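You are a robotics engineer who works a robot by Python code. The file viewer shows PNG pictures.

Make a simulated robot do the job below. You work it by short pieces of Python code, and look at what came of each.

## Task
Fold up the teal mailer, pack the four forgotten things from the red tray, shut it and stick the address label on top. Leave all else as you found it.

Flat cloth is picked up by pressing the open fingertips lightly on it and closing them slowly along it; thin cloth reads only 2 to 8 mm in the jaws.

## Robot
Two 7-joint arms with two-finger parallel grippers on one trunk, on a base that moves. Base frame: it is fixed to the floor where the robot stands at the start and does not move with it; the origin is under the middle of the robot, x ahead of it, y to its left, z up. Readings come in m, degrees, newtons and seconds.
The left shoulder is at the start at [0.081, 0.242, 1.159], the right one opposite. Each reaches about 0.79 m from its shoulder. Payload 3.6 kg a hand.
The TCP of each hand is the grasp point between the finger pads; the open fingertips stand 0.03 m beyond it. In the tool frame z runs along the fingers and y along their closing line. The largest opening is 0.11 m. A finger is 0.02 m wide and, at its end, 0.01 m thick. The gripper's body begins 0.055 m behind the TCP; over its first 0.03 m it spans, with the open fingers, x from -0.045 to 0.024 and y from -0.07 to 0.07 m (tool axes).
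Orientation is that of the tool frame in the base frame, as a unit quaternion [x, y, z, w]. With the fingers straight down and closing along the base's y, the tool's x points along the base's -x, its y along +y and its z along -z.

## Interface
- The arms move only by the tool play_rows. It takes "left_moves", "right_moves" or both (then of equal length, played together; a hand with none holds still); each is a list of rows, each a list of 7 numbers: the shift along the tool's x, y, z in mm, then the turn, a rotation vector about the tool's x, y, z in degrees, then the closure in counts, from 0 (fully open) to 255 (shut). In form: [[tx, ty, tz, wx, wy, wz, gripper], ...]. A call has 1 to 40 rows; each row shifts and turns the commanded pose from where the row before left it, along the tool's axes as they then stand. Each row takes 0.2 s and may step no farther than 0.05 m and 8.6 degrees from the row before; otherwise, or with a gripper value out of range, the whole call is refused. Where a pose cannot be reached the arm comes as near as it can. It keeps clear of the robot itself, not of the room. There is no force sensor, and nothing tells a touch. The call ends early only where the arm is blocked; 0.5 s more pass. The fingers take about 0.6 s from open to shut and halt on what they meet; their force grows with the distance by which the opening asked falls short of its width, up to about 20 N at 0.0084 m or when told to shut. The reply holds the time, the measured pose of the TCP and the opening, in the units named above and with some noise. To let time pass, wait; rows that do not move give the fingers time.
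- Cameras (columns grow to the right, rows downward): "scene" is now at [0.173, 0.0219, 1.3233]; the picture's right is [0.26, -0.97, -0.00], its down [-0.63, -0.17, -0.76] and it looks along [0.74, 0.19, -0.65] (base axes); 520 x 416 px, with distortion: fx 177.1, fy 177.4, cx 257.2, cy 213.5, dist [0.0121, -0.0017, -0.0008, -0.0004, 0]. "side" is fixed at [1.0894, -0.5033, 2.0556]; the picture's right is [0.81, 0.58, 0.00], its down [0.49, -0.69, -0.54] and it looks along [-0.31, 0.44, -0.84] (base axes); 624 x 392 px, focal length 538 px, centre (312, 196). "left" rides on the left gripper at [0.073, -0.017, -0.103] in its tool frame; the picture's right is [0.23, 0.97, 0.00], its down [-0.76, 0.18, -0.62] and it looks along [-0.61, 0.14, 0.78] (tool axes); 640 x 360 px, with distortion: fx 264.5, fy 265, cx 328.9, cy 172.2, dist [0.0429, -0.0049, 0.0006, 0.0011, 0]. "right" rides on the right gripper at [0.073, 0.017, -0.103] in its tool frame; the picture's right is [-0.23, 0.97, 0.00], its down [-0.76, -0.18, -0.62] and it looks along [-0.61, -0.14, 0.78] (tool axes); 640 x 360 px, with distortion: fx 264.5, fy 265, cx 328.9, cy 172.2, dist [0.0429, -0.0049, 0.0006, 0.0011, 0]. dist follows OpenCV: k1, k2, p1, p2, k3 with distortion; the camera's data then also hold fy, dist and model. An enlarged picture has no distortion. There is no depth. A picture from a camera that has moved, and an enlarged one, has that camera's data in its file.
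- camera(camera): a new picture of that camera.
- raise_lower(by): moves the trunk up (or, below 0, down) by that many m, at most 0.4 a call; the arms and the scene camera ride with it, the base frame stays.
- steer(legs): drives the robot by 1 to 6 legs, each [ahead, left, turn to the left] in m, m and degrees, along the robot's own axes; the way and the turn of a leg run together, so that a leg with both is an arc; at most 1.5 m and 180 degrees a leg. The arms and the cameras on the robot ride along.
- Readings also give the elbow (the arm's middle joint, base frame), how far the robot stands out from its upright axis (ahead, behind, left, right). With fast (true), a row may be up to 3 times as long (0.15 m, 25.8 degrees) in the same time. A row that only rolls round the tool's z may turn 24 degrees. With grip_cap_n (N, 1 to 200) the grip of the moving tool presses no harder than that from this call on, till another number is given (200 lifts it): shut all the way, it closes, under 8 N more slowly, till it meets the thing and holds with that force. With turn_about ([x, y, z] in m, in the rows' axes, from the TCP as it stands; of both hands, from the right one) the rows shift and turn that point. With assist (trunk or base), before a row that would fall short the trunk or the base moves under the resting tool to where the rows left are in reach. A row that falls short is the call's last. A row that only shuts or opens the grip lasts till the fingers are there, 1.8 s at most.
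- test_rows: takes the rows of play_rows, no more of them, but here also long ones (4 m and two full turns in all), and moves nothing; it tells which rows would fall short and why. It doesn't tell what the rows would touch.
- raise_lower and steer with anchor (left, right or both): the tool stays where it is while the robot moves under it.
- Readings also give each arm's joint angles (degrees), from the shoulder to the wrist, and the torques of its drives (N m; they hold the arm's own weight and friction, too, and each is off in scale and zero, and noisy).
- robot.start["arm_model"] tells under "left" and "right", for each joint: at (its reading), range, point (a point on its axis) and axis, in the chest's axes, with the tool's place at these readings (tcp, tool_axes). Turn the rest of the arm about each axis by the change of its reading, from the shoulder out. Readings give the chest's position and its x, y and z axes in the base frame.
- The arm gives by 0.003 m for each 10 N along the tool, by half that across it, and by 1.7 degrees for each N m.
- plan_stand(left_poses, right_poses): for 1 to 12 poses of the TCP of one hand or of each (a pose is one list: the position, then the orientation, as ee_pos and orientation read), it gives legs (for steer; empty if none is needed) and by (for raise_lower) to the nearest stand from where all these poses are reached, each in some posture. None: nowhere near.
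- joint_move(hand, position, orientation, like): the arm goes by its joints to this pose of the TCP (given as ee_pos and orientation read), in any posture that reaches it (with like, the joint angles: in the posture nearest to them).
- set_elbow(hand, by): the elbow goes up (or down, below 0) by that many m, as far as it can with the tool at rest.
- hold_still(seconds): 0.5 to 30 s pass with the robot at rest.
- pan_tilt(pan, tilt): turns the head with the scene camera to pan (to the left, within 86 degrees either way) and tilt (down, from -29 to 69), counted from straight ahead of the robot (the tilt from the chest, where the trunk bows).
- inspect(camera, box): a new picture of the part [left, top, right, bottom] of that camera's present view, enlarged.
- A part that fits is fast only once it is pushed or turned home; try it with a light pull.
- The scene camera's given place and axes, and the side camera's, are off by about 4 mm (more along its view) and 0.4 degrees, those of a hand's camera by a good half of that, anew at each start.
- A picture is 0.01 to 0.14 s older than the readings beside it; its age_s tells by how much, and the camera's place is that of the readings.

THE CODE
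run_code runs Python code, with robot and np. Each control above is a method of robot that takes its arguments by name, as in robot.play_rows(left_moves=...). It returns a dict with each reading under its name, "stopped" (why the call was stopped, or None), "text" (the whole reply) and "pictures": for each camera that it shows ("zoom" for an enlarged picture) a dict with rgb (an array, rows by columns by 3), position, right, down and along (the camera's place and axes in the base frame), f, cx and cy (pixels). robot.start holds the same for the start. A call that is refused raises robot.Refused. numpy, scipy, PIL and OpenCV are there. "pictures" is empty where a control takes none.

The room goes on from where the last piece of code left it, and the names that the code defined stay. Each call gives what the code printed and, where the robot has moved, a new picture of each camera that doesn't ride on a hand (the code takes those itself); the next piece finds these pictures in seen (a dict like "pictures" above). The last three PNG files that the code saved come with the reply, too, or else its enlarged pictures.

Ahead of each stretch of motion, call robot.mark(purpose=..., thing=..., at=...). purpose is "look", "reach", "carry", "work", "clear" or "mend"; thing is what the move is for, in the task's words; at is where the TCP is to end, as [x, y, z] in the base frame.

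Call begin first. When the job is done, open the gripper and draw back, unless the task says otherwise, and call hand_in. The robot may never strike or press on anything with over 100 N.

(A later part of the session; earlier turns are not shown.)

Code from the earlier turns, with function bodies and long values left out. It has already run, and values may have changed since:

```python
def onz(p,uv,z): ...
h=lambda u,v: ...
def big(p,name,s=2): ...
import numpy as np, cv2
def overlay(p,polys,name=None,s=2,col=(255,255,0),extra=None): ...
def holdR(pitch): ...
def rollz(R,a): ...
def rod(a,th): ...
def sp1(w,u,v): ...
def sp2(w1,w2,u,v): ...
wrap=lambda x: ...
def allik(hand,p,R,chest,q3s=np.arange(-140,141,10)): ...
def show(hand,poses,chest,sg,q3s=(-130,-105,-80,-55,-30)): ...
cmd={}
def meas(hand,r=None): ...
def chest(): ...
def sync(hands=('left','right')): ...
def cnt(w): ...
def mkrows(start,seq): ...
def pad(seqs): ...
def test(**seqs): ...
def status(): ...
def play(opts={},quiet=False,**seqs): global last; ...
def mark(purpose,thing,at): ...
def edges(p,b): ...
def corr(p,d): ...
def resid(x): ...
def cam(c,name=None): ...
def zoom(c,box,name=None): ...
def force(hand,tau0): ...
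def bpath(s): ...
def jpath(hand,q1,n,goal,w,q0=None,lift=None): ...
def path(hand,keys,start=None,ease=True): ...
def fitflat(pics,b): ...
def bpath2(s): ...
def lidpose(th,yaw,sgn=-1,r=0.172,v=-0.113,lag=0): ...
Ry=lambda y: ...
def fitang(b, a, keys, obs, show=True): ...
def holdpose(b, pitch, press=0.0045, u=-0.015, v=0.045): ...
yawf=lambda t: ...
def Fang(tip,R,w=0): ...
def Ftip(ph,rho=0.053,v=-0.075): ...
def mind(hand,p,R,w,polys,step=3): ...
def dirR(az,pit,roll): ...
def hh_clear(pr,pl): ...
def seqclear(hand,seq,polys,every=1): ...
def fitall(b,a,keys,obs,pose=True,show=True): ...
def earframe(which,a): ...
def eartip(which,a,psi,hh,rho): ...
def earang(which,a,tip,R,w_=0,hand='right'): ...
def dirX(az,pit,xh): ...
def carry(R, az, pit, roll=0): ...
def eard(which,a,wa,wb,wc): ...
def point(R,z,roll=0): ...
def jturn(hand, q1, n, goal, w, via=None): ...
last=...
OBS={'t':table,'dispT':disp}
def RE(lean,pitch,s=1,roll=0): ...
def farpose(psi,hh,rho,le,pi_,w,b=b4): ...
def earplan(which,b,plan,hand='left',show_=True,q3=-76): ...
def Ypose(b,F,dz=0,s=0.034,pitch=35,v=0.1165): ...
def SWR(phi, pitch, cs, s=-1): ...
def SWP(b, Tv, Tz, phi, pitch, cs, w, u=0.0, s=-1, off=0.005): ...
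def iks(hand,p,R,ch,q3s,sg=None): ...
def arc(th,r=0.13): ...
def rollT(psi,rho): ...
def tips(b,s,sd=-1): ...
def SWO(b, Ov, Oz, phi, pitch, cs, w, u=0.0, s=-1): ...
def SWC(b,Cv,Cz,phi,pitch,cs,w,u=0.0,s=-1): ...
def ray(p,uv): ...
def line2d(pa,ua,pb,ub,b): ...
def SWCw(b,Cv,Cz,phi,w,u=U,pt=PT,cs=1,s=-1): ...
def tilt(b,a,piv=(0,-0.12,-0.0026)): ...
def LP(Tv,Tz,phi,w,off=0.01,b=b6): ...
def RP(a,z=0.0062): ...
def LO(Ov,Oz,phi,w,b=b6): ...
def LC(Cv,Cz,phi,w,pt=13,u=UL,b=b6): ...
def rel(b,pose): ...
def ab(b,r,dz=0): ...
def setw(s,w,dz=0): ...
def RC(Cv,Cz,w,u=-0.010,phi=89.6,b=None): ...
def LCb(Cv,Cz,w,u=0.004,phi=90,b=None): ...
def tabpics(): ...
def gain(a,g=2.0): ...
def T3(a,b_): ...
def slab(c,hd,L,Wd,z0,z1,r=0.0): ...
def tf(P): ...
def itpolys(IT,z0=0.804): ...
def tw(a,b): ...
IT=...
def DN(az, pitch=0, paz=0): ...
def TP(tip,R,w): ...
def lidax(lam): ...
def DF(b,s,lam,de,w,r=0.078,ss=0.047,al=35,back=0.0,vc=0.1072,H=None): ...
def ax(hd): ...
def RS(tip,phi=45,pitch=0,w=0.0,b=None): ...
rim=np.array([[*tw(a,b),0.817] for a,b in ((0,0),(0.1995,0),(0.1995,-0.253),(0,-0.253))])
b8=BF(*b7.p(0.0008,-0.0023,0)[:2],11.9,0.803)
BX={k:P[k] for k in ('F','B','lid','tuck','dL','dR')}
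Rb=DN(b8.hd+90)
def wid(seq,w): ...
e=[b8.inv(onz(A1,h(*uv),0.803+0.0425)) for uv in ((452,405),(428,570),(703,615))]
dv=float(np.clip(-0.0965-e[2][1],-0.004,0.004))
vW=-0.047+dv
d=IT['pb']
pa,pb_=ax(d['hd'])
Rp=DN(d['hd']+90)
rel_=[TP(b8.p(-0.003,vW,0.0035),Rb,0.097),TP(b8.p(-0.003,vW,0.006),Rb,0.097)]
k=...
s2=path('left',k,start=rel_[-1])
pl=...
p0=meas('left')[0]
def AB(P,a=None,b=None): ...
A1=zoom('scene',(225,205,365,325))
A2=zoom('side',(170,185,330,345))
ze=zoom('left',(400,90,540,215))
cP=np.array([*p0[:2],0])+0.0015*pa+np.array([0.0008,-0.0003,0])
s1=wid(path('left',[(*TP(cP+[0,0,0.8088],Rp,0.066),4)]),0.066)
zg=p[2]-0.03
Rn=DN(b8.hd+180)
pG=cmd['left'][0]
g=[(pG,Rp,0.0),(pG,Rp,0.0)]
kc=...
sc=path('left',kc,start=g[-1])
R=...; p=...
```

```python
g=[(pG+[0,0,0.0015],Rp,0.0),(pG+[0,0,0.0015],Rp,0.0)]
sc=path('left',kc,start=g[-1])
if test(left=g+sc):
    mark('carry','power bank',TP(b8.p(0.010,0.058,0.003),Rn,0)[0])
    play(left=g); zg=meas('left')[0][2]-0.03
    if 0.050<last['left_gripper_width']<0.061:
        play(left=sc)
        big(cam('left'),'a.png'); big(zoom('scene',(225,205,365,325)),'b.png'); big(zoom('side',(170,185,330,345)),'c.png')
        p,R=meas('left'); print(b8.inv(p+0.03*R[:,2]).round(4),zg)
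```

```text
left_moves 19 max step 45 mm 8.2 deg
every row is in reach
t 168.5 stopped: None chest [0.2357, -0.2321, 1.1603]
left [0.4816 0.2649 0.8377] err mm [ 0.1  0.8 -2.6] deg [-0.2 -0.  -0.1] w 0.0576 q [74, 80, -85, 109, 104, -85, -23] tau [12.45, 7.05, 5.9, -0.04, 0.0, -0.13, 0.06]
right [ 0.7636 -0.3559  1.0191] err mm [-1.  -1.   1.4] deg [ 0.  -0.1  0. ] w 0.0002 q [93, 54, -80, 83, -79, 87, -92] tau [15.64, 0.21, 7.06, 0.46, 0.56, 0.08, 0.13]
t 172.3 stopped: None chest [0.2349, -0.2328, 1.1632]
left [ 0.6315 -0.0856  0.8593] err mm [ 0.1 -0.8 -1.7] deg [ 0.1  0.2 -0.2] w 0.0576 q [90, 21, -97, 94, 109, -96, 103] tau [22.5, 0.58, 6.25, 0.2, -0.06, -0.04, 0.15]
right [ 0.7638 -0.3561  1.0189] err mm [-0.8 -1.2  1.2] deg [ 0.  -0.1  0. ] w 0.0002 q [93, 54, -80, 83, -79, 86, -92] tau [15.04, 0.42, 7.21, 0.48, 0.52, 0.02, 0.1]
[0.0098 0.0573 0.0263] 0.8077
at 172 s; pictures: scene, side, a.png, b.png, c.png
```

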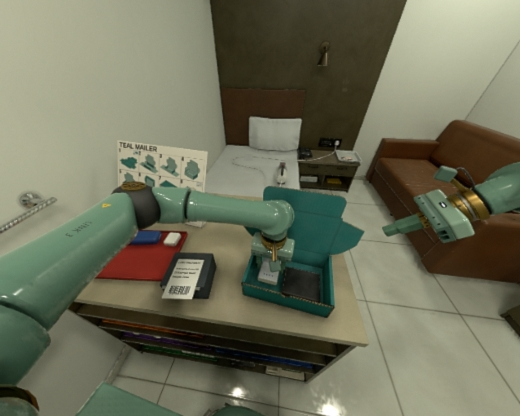

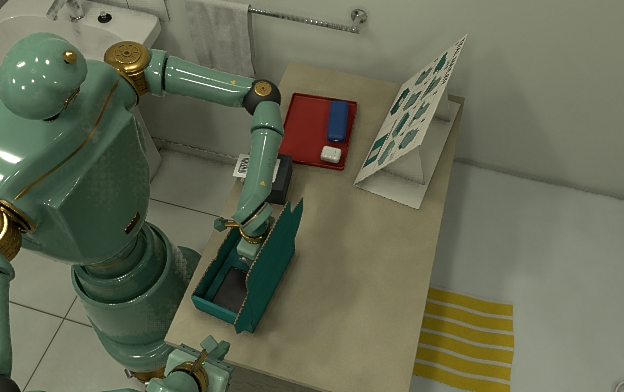

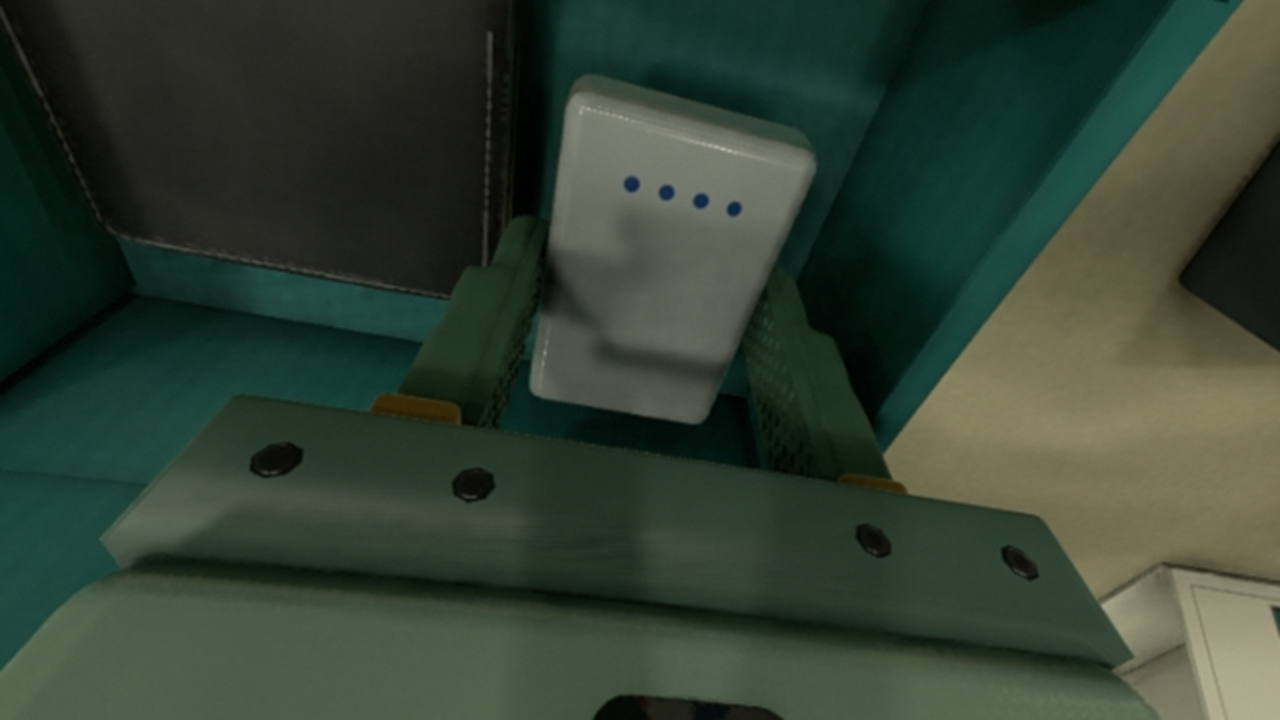

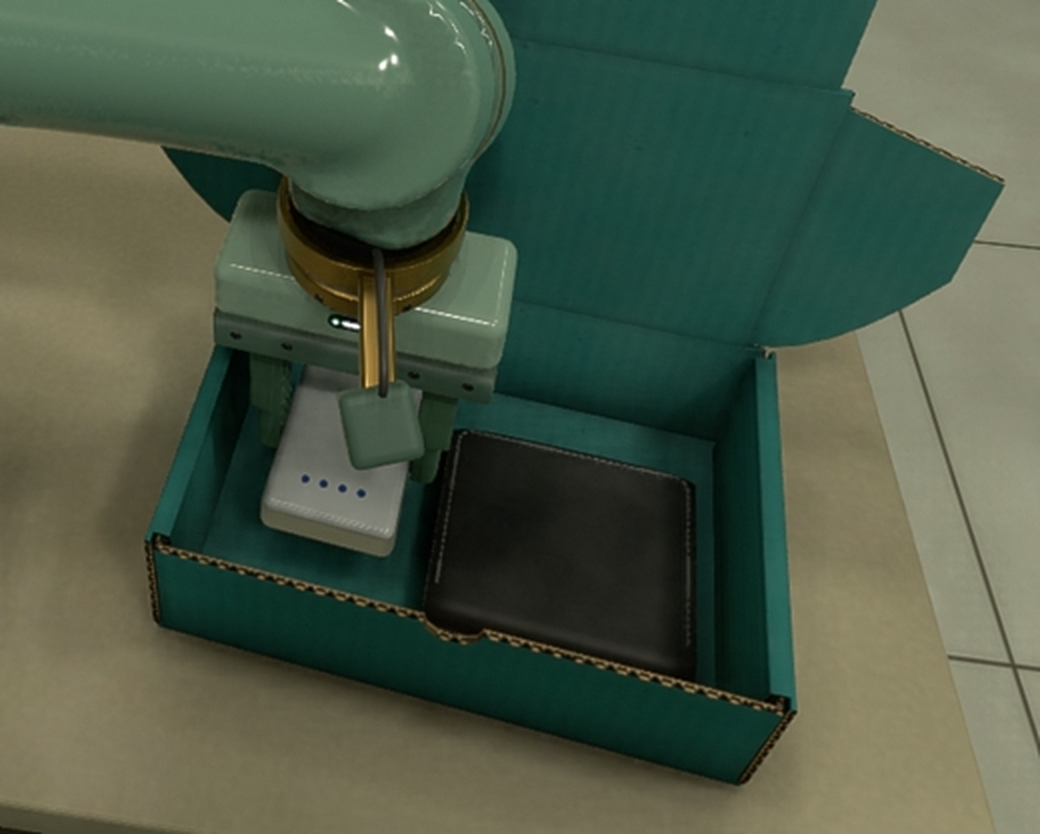

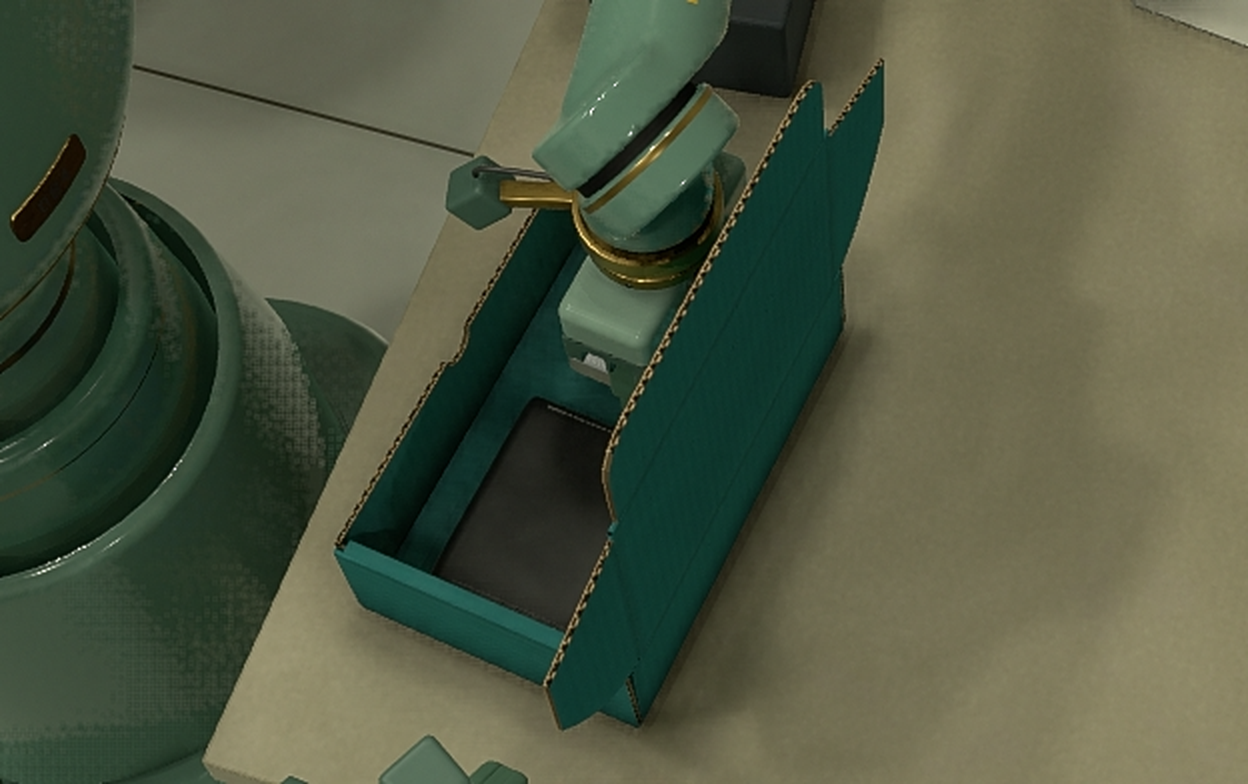

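```python
s1=path('left',[(*TP(b8.p(0.010,0.0585,0.0042),Rn,0),3)])
play(left=s1); p,R=meas('left'); print(b8.inv(p+0.03*R[:,2]).round(4))
d=IT['ear']; ea,eb=ax(d['hd']); Re=DN(d['hd']+180); cE=np.array([*d['c'],0])
rel_=[TP(b8.p(0.010,0.0585,0.0042),Rn,0.0635),TP(b8.p(0.010,0.0585,0.007),Rn,0.0635)]
k=[(*TP(b8.p(0.008,0.0585,0.078),Rn,0.0635),2),(*TP(b8.p(0.0,0.13,0.110),DN(194),0.06),3),(*TP([0.587,0.235,0.905],DN(200),0.056),4),(*TP(cE+[0,0,0.852],Re,0.054),3)]
s2=path('left',k,start=rel_[-1]); seqclear('left',s2,{**BX,**OBS})
if test(left=rel_+s2):
    mark('reach','earbud case',TP(cE+[0,0,0.809],Re,0)[0])
    play(left=rel_+s2)
    pl=cam('left'); overlay(pl,{**itpolys(IT,0.806),'rim':rim},'a.png'); big(zoom('scene',(225,205,365,325)),'b.png'); big(zoom('side',(285,90,385,180)),'c.png')
```

```text
t 173.2 stopped: None chest [0.2346, -0.2327, 1.1633]
left [ 0.6311 -0.0832  0.8377] err mm [-0.2  1.1  0.5] deg [-0.   0.2 -0.2] w 0.0576 q [87, 20, -98, 92, 106, -94, 102] tau [19.96, -0.5, 5.58, 0.58, 0.28, 0.03, 0.05]
right [ 0.7636 -0.356   1.0191] err mm [-1.  -1.1  1.4] deg [ 0.  -0.1  0. ] w 0.0002 q [93, 54, -80, 83, -79, 86, -92] tau [15.27, 0.01, 7.1, 0.26, 0.62, 0.01, 0.09]
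[0.0099 0.0597 0.0047]
0:wL.4/tuck.23 1:wL.12/tuck.25 2:wL.20/tuck.28 3:wL.38/tuck.33 4:wL.38/dL.34 5:wL.38/dL.32 6:dispT.36/dL.31 7:dispT.38/dL.41 8:dispT.39/dL.57 9:dispT.46/dL.89 10:dispT.56/dL.122 11:dispT.65/dispT.126 12:dispT.72/dispT.118 13:t.67/dispT.104 14:t.52/dispT.97
left_moves 17 max step 41 mm 0.9 deg
every row is in reach
t 177.3 stopped: None chest [0.2348, -0.2327, 1.1634]
left [0.5906 0.2948 0.8803] err mm [ 1.3 -0.3 -1.7] deg [-0.   0.2 -0.1] w 0.0538 q [88, 64, -89, 83, 115, -96, 58] tau [18.49, 2.7, 5.51, -0.06, -0.11, -0.15, 0.14]
right [ 0.7638 -0.3561  1.0189] err mm [-0.8 -1.2  1.2] deg [ 0.  -0.1  0. ] w 0.0002 q [93, 54, -80, 83, -79, 86, -92] tau [15.22, -0.52, 7.1, 0.36, 0.58, 0.07, 0.07]
at 177 s; pictures: scene, side, a.png, b.png, c.png
```

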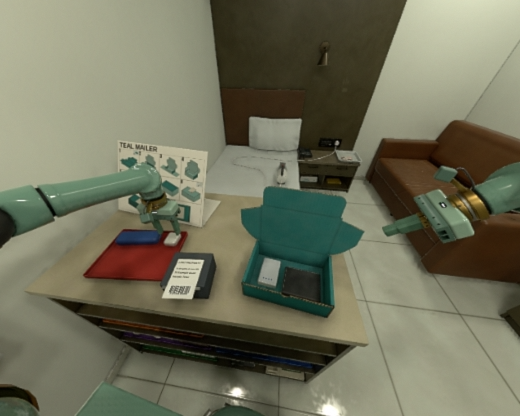

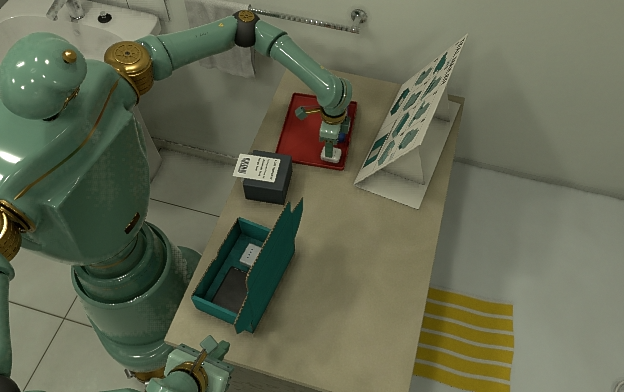

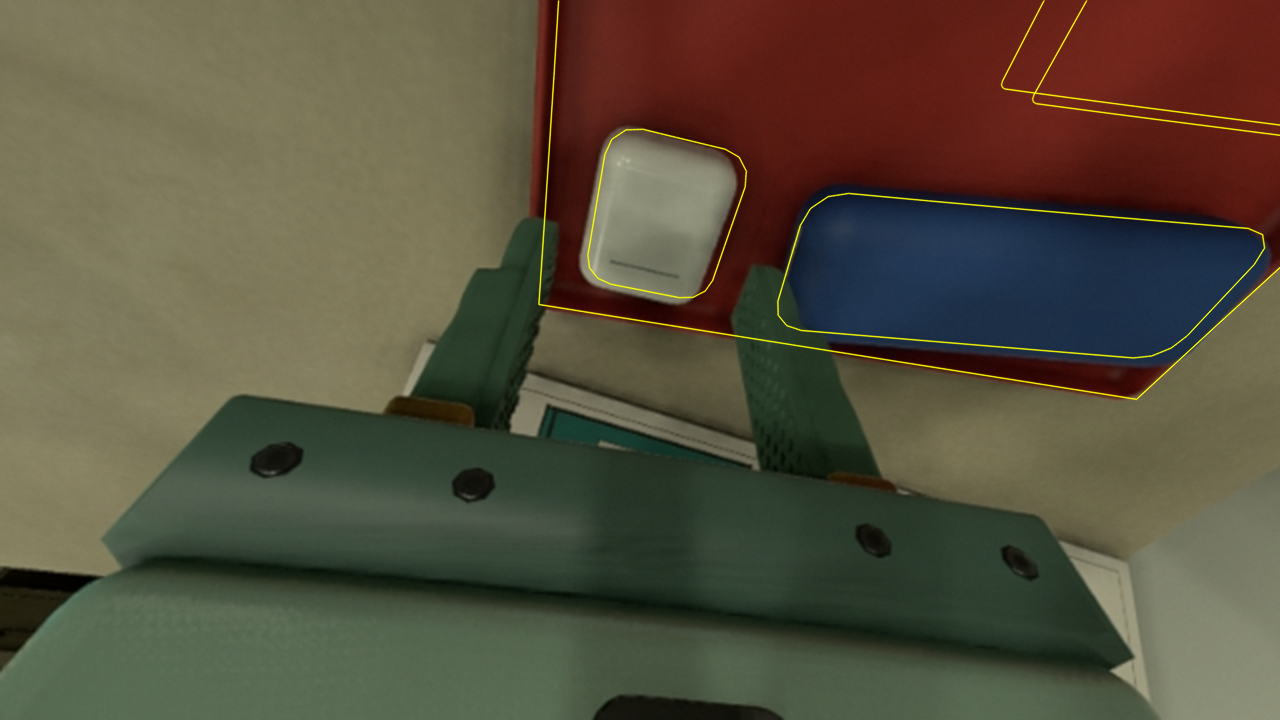

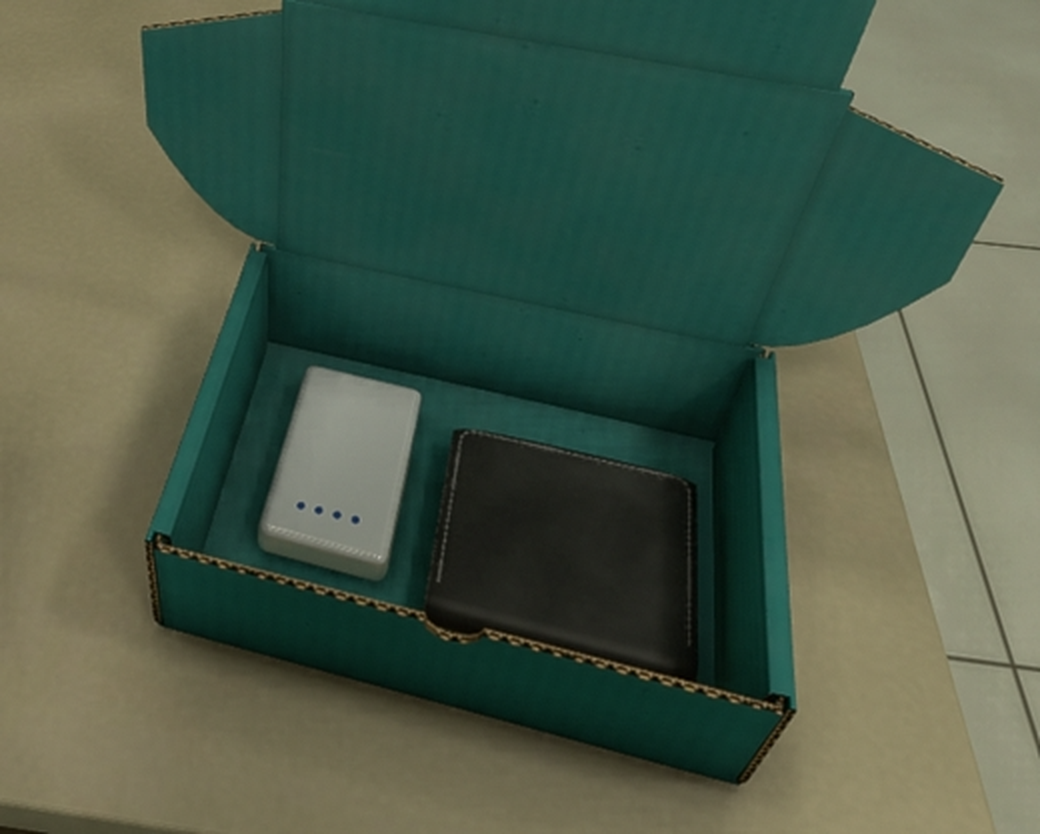

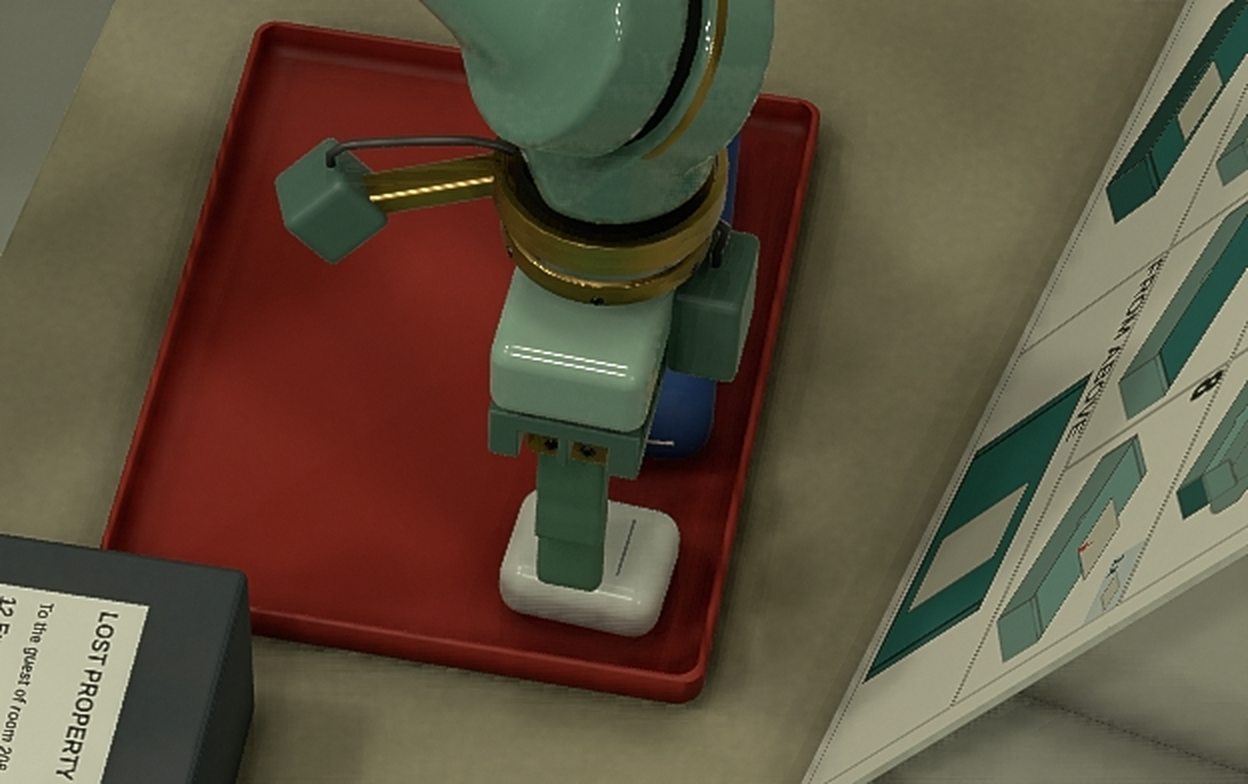

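```python
p0=meas('left')[0]; pa,pb_=ea,eb
print('rim inner',[AB(onz(pl,h(*u),0.816)) for u in ((549,5),(541,200))])
print('ear right',[AB(onz(pl,h(*u),0.818)) for u in ((600,152),(580,262))])
print('ear left',[AB(onz(pl,h(*u),0.818)) for u in ((737,185),(706,285))])
print('ear ends',AB(onz(pl,h(680,135),0.814)),AB(onz(pl,h(640,298),0.822)))
print('glasses end',[AB(onz(pl,h(*u),0.823)) for u in ((801,215),(782,280))])
print('glasses sides',[AB(onz(pl,h(*u),z)) for u,z in (((860,186),.817),((1200,216),.817),((850,345),.831),((1130,366),.831))])
```

```text
rim inner [[-0.0535, -0.0432], [0.0012, -0.0404]]
ear right [[-0.0195, -0.0238], [0.0202, -0.0245]]
ear left [[-0.0192, 0.0209], [0.0192, 0.0219]]
ear ends [-0.0289, -0.0005] [0.0276, -0.001]
glasses end [[-0.0161, 0.0431], [0.0083, 0.0462]]
glasses sides [[-0.0273, 0.06], [-0.0414, 0.1717], [0.0245, 0.0774], [0.0105, 0.1809]]
at 177 s; pictures: none, as the robot has not moved
```

```python
cE=np.array([*p0[:2],0])-0.0007*eb-0.0005*ea+np.array([-0.0006,0.0002,0])
s1=wid(path('left',[(*TP(cE+[0,0,0.8112],Re,0.052),4)]),0.052); s1[0]=setw(s1[0],0.054)
s1=wid(s1,0.0538)
play(left=s1); p,R=meas('left'); print(AB(p),p[2]-0.03); zg=p[2]-0.03
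pG=cmd['left'][0]; g=[(pG,Re,0.0),(pG,Re,0.0)]
kc=[(pG+[0.0,-0.003,0.045],Re,0,2),(*TP([0.597,0.20,0.912],DN(199),0),3),(*TP(b8.p(-0.028,0.03,0.112),DN(193),0),6),(*TP(b8.p(-0.033,-0.044,0.085),Rn,0),3),(*TP(b8.p(-0.033,-0.045,0.036),Rn,0),3)]
sc=path('left',kc,start=g[-1]); print(len(sc))
seqclear('left',wid(sc,0.046),{**BX,**OBS})
if 0.8055<zg<0.8135 and test(left=g+sc):
    mark('carry','earbud case',TP(b8.p(-0.033,-0.045,0.022),Rn,0)[0])
    play(left=g); zg=meas('left')[0][2]-0.03
    if 0.039<last['left_gripper_width']<0.049:
        play(left=sc)
        big(cam('left'),'a.png'); big(zoom('scene',(225,205,365,325)),'b.png'); big(zoom('side',(170,230,280,330)),'c.png')
        p,R=meas('left'); print(b8.inv(p+0.03*R[:,2]).round(4),zg)
```

```text
t 178.5 stopped: None chest [0.2347, -0.2326, 1.1634]
left [0.5884 0.293  0.8392] err mm [-1.4 -1.2 -2. ] deg [-0.   0.2 -0.1] w 0.0538 q [83, 62, -89, 80, 111, -89, 55] tau [18.28, 3.46, 5.71, -0.46, -0.18, -0.09, 0.04]
right [ 0.7637 -0.356   1.019 ] err mm [-0.9 -1.1  1.3] deg [ 0.  -0.1  0. ] w 0.0002 q [93, 54, -80, 83, -79, 86, -92] tau [15.4, 0.13, 7.31, 0.04, 0.59, 0.12, 0.11]
[-0.0027, -0.0008] 0.8091999999999999
19
0:t.31/dispT.83 1:t.56/dispT.99 2:t.80/dispT.113 3:dispT.72/dispT.126 4:dispT.64/dL.113 5:dispT.53/dL.79 6:dispT.43/dL.47 7:dispT.39/dL.40 8:dispT.44/dL.32 9:wL.38/dL.40 10:wL.40/lid.49 11:wL.42/tuck.56 12:F.57/tuck.62 13:F.52/tuck.65 14:F.44/tuck.66 15:wR.36/tuck.66 16:wR.32/tuck.66 17:wR.26/wR.64 18:wR.26/wR.52
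left_moves 21 max step 44 mm 1.2 deg
every row is in reach
t 179.2 stopped: None chest [0.2346, -0.2326, 1.1635]
left [0.5888 0.293  0.8392] err mm [-1.  -1.2 -2. ] deg [-0.   0.2 -0.1] w 0.0433 q [82, 62, -89, 80, 111, -89, 55] tau [16.47, 3.95, 5.35, -0.01, 0.08, 0.03, 0.13]
right [ 0.7636 -0.356   1.019 ] err mm [-1.  -1.1  1.3] deg [ 0.  -0.1  0. ] w 0.0002 q [93, 54, -80, 83, -79, 86, -92] tau [15.1, -0.18, 6.94, 0.32, 0.49, 0.07, 0.08]
t 183.5 stopped: None chest [0.2353, -0.2298, 1.1613]
left [ 0.6099 -0.1946  0.867 ] err mm [-0.7 -0.1 -2. ] deg [-0.3  0.2  0.4] w 0.0433 q [92, 5, -100, 90, 111, -96, 116] tau [20.24, -0.33, 5.8, 0.34, -0.06, -0.02, 0.11]
right [ 0.7636 -0.3562  1.0191] err mm [-1.  -1.3  1.4] deg [ 0.  -0.1  0. ] w 0.0002 q [93, 54, -80, 83, -79, 87, -92] tau [15.35, -0.28, 6.8, 0.56, 0.57, 0.04, 0.03]
[-0.0338 -0.0451  0.034 ] 0.8091999999999999
at 183 s; pictures: scene, side, a.png, b.png, c.png
```

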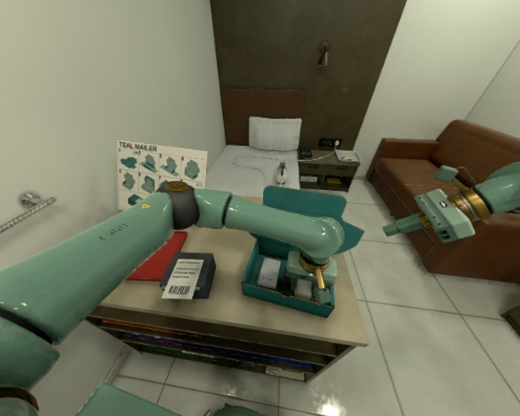

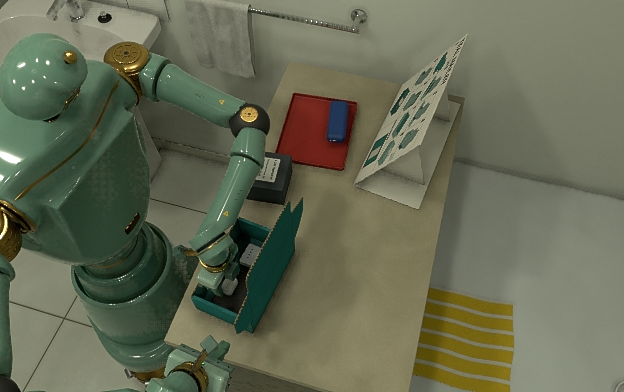

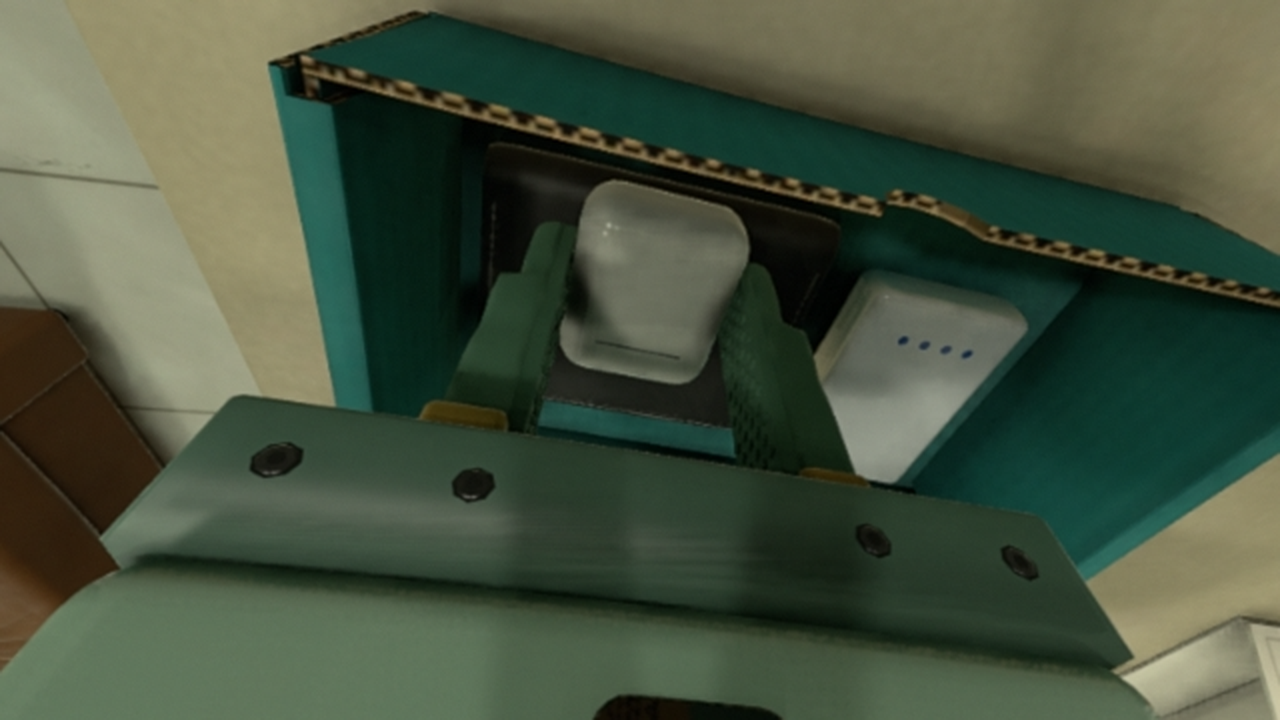

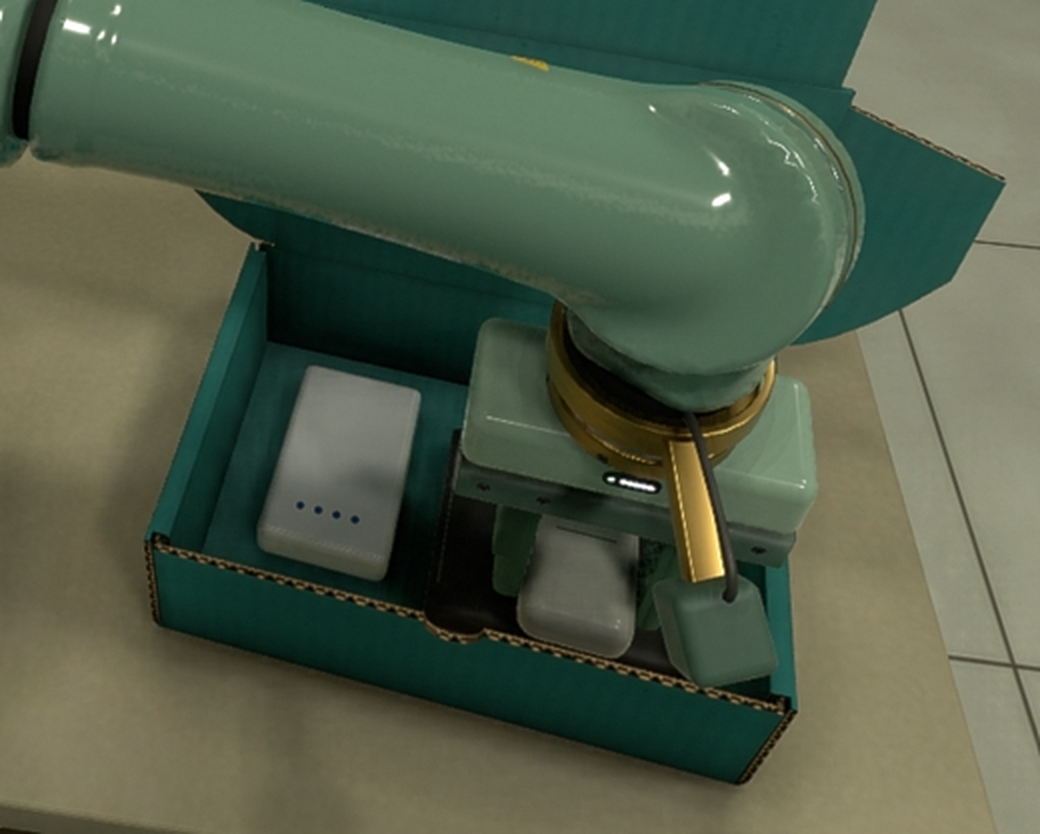

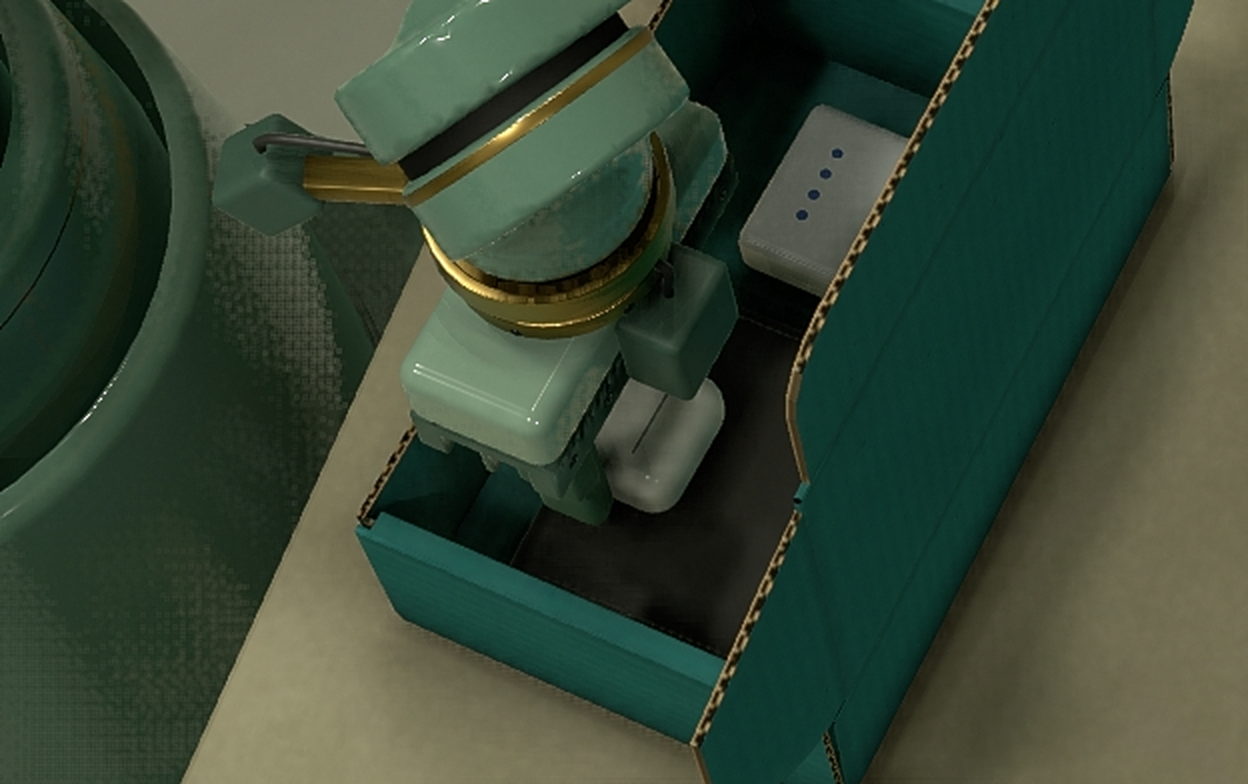

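```python
tl0=np.array(last['left_joint torques'])
s1=path('left',[(*TP(b8.p(-0.0345,-0.047,0.0245),Rn,0),2)])
play(left=s1); p,R=meas('left'); print(b8.inv(p+0.03*R[:,2]).round(4),force('left',tl0))
d=IT['gl']; ga,gb=ax(d['hd']); Rg=DN(d['hd']+90); cG=np.array([*d['c'],0])
rel_=[TP(b8.p(-0.0345,-0.047,0.0245),Rn,0.054),TP(b8.p(-0.0345,-0.047,0.028),Rn,0.054)]
k=[(*TP(b8.p(-0.034,-0.042,0.085),DN(189),0.056),2),(*TP(b8.p(-0.030,0.06,0.115),DN(176),0.06),3),(*TP([0.555,0.26,0.915],DN(135),0.062),7),(*TP(cG+[0,0,0.862],Rg,0.063),5)]
s2=path('left',k,start=rel_[-1]); seqclear('left',s2,{**BX,**OBS})
if test(left=rel_+s2):
    mark('reach','glasses case',TP(cG+[0,0,0.814],Rg,0)[0])
    play(left=rel_+s2)
    pl=cam('left'); overlay(pl,{'g':itpolys(IT,0.806)['glm'],'rim':rim},'a.png'); big(zoom('scene',(225,205,365,325)),'b.png'); big(zoom('side',(285,70,385,170)),'c.png')
```

```text
t 184.1 stopped: None chest [0.235, -0.2297, 1.1614]
left [ 0.6072 -0.1991  0.856 ] err mm [-2.3 -2.3 -1.5] deg [-0.1  0.1  0.4] w 0.0433 q [91, 4, -100, 90, 110, -95, 116] tau [18.82, -0.62, 5.55, -0.07, 0.02, 0.19, 0.07]
right [ 0.7634 -0.3561  1.0192] err mm [-1.2 -1.2  1.5] deg [ 0.  -0.1  0. ] w 0.0002 q [93, 54, -80, 83, -79, 87, -92] tau [14.78, -0.22, 6.93, 0.4, 0.57, 0.07, 0.07]
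[-0.0373 -0.0489  0.023 ] [-1.2  1.9  4. ]
0:wR.24/tuck.67 1:wR.32/tuck.67 2:F.43/lid.66 3:F.50/lid.64 4:wL.43/lid.61 5:wL.43/lid.58 6:wL.41/dL.54 7:dispT.46/dL.51 8:dispT.42/dL.62 9:label.41/dL.83 10:label.40/dL.109 11:dispT.40/label.128 12:dispT.40/label.128 13:dispT.52/dispT.128 14:dispT.77/dispT.130 15:t.97/dispT.139 16:t.82/dispT.154 17:t.69/t.154 18:t.62/t.147
left_moves 21 max step 42 mm 4.9 deg
every row is in reach
t 189.2 stopped: None chest [0.2349, -0.2322, 1.161]
left [0.5366 0.4049 0.8885] err mm [-1.4 -0.4 -3.5] deg [-0.   0.4 -0. ] w 0.0629 q [77, 71, -72, 71, 116, -101, -42] tau [16.66, 7.22, 5.4, 0.07, -0.22, -0.04, 0.15]
right [ 0.7636 -0.356   1.019 ] err mm [-1.  -1.1  1.3] deg [ 0.  -0.1  0. ] w 0.0002 q [93, 54, -80, 83, -79, 86, -92] tau [15.34, -0.7, 7.12, 0.39, 0.55, 0.07, 0.11]
at 189 s; pictures: scene, side, a.png, b.png, c.png
```

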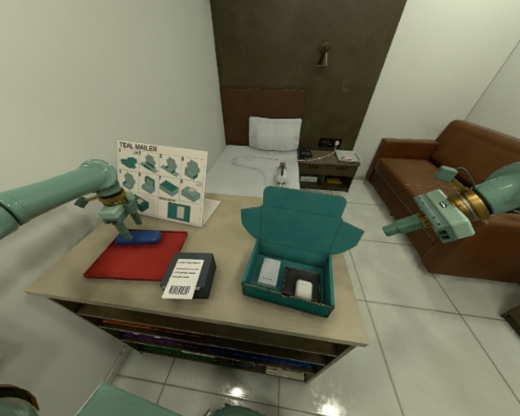

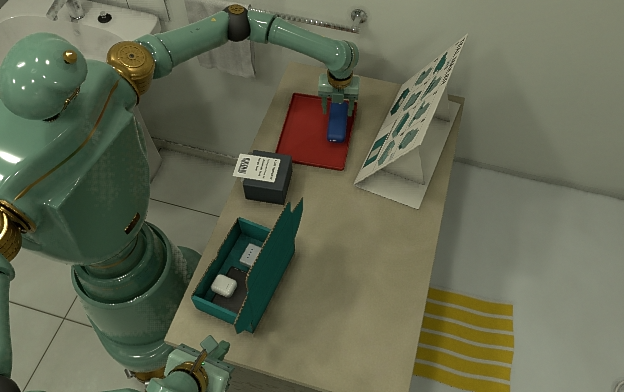

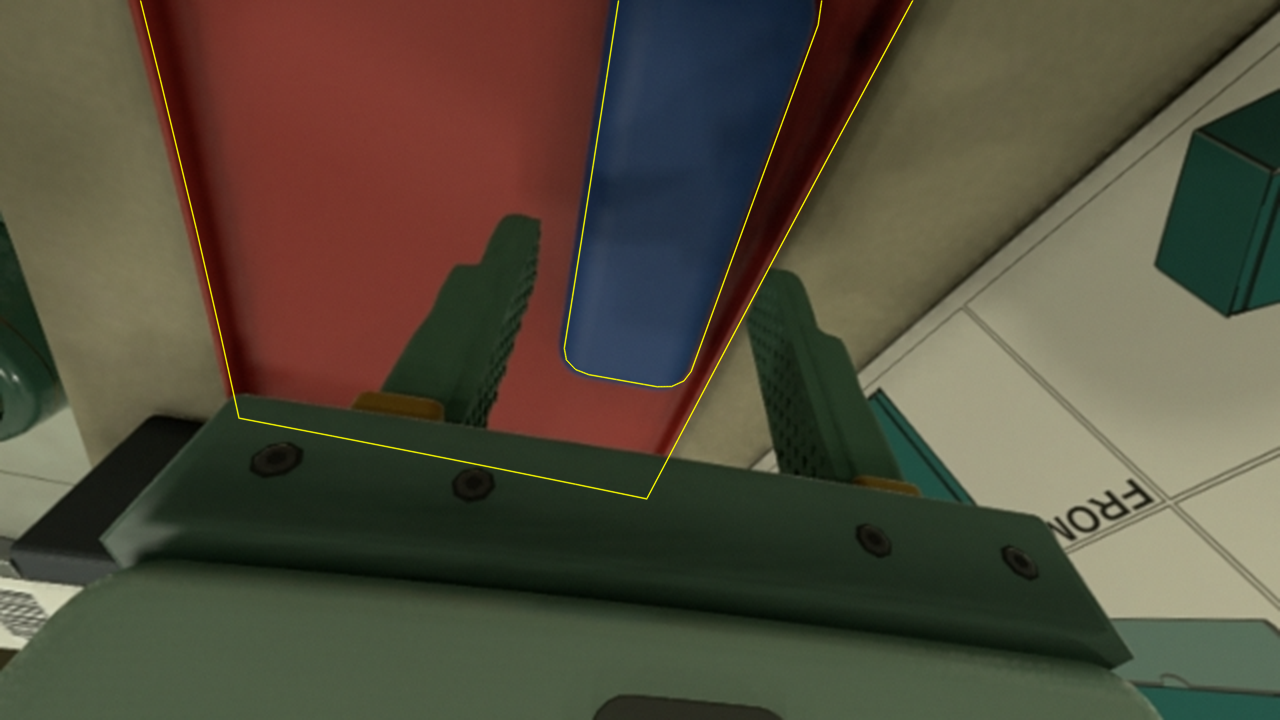

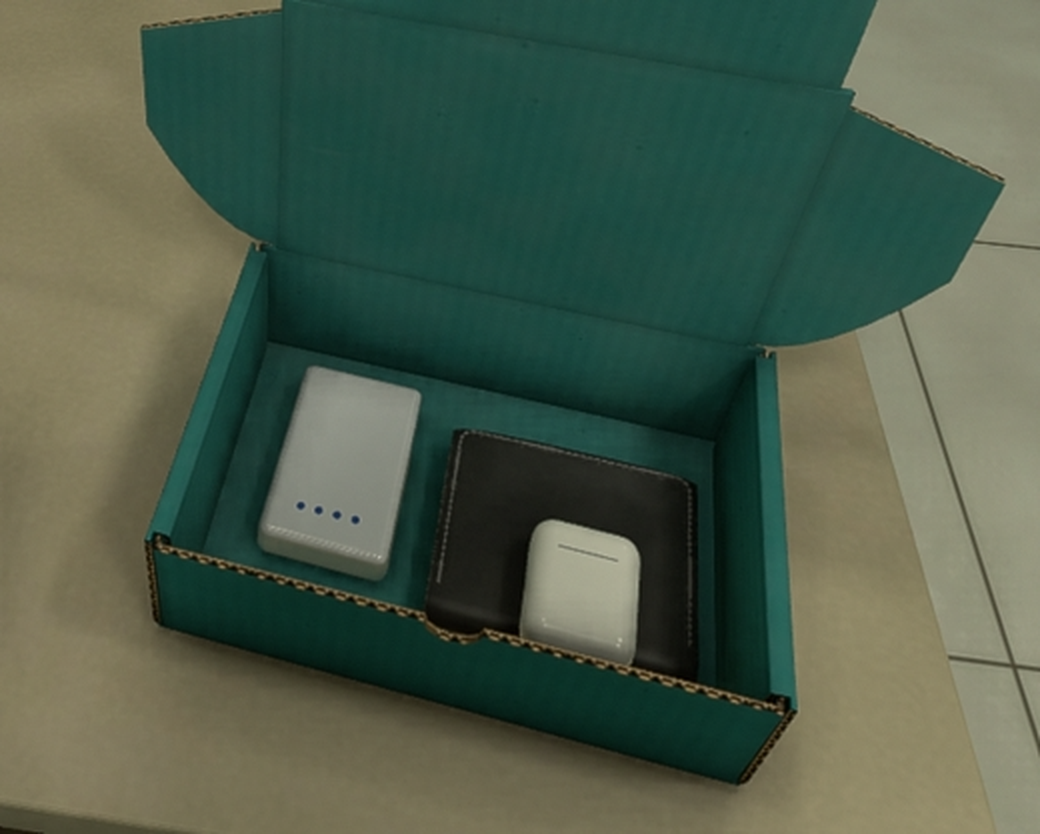

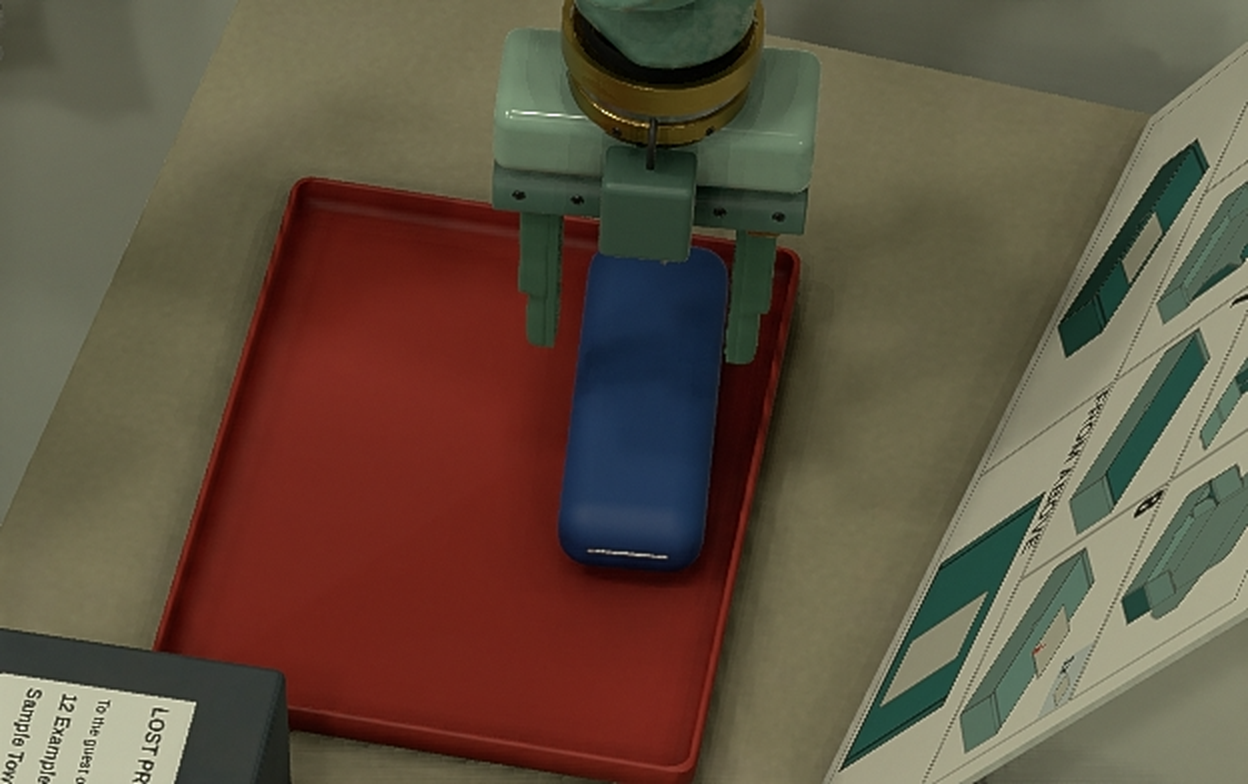

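```python
p0=meas('left')[0]; pa,pb_=ga,gb
print('rim inner',[AB(onz(pl,h(*u),0.816)) for u in ((862,75),(790,215),(700,385))])
print('near',[AB(onz(pl,h(*u),0.823)) for u in ((611,5),(581,200),(562,345))])
print('far',[AB(onz(pl,h(*u),0.825)) for u in ((814,40),(755,200),(695,365))])
A1=zoom('scene',(225,205,365,325)); A2=zoom('side',(170,230,280,330)); big(A2,'a.png')
print([b8.inv(onz(A1,h(*uv),0.803+z)).round(4).tolist() for uv,z in (((587,526),0.039),((522,585),0.033),((638,600),0.033))])
```

```text
rim inner [[0.0483, 0.0547], [0.0446, 0.0084], [0.0363, -0.0776]]
near [[-0.0274, 0.056], [-0.0278, 0.0001], [-0.0267, -0.0633]]
far [[0.0282, 0.0608], [0.0282, 0.0142], [0.0284, -0.0594]]
[[-0.008, -0.0484, 0.039], [-0.0374, -0.0252, 0.033], [-0.0315, -0.0711, 0.033]]
at 189 s; pictures: a.png
```

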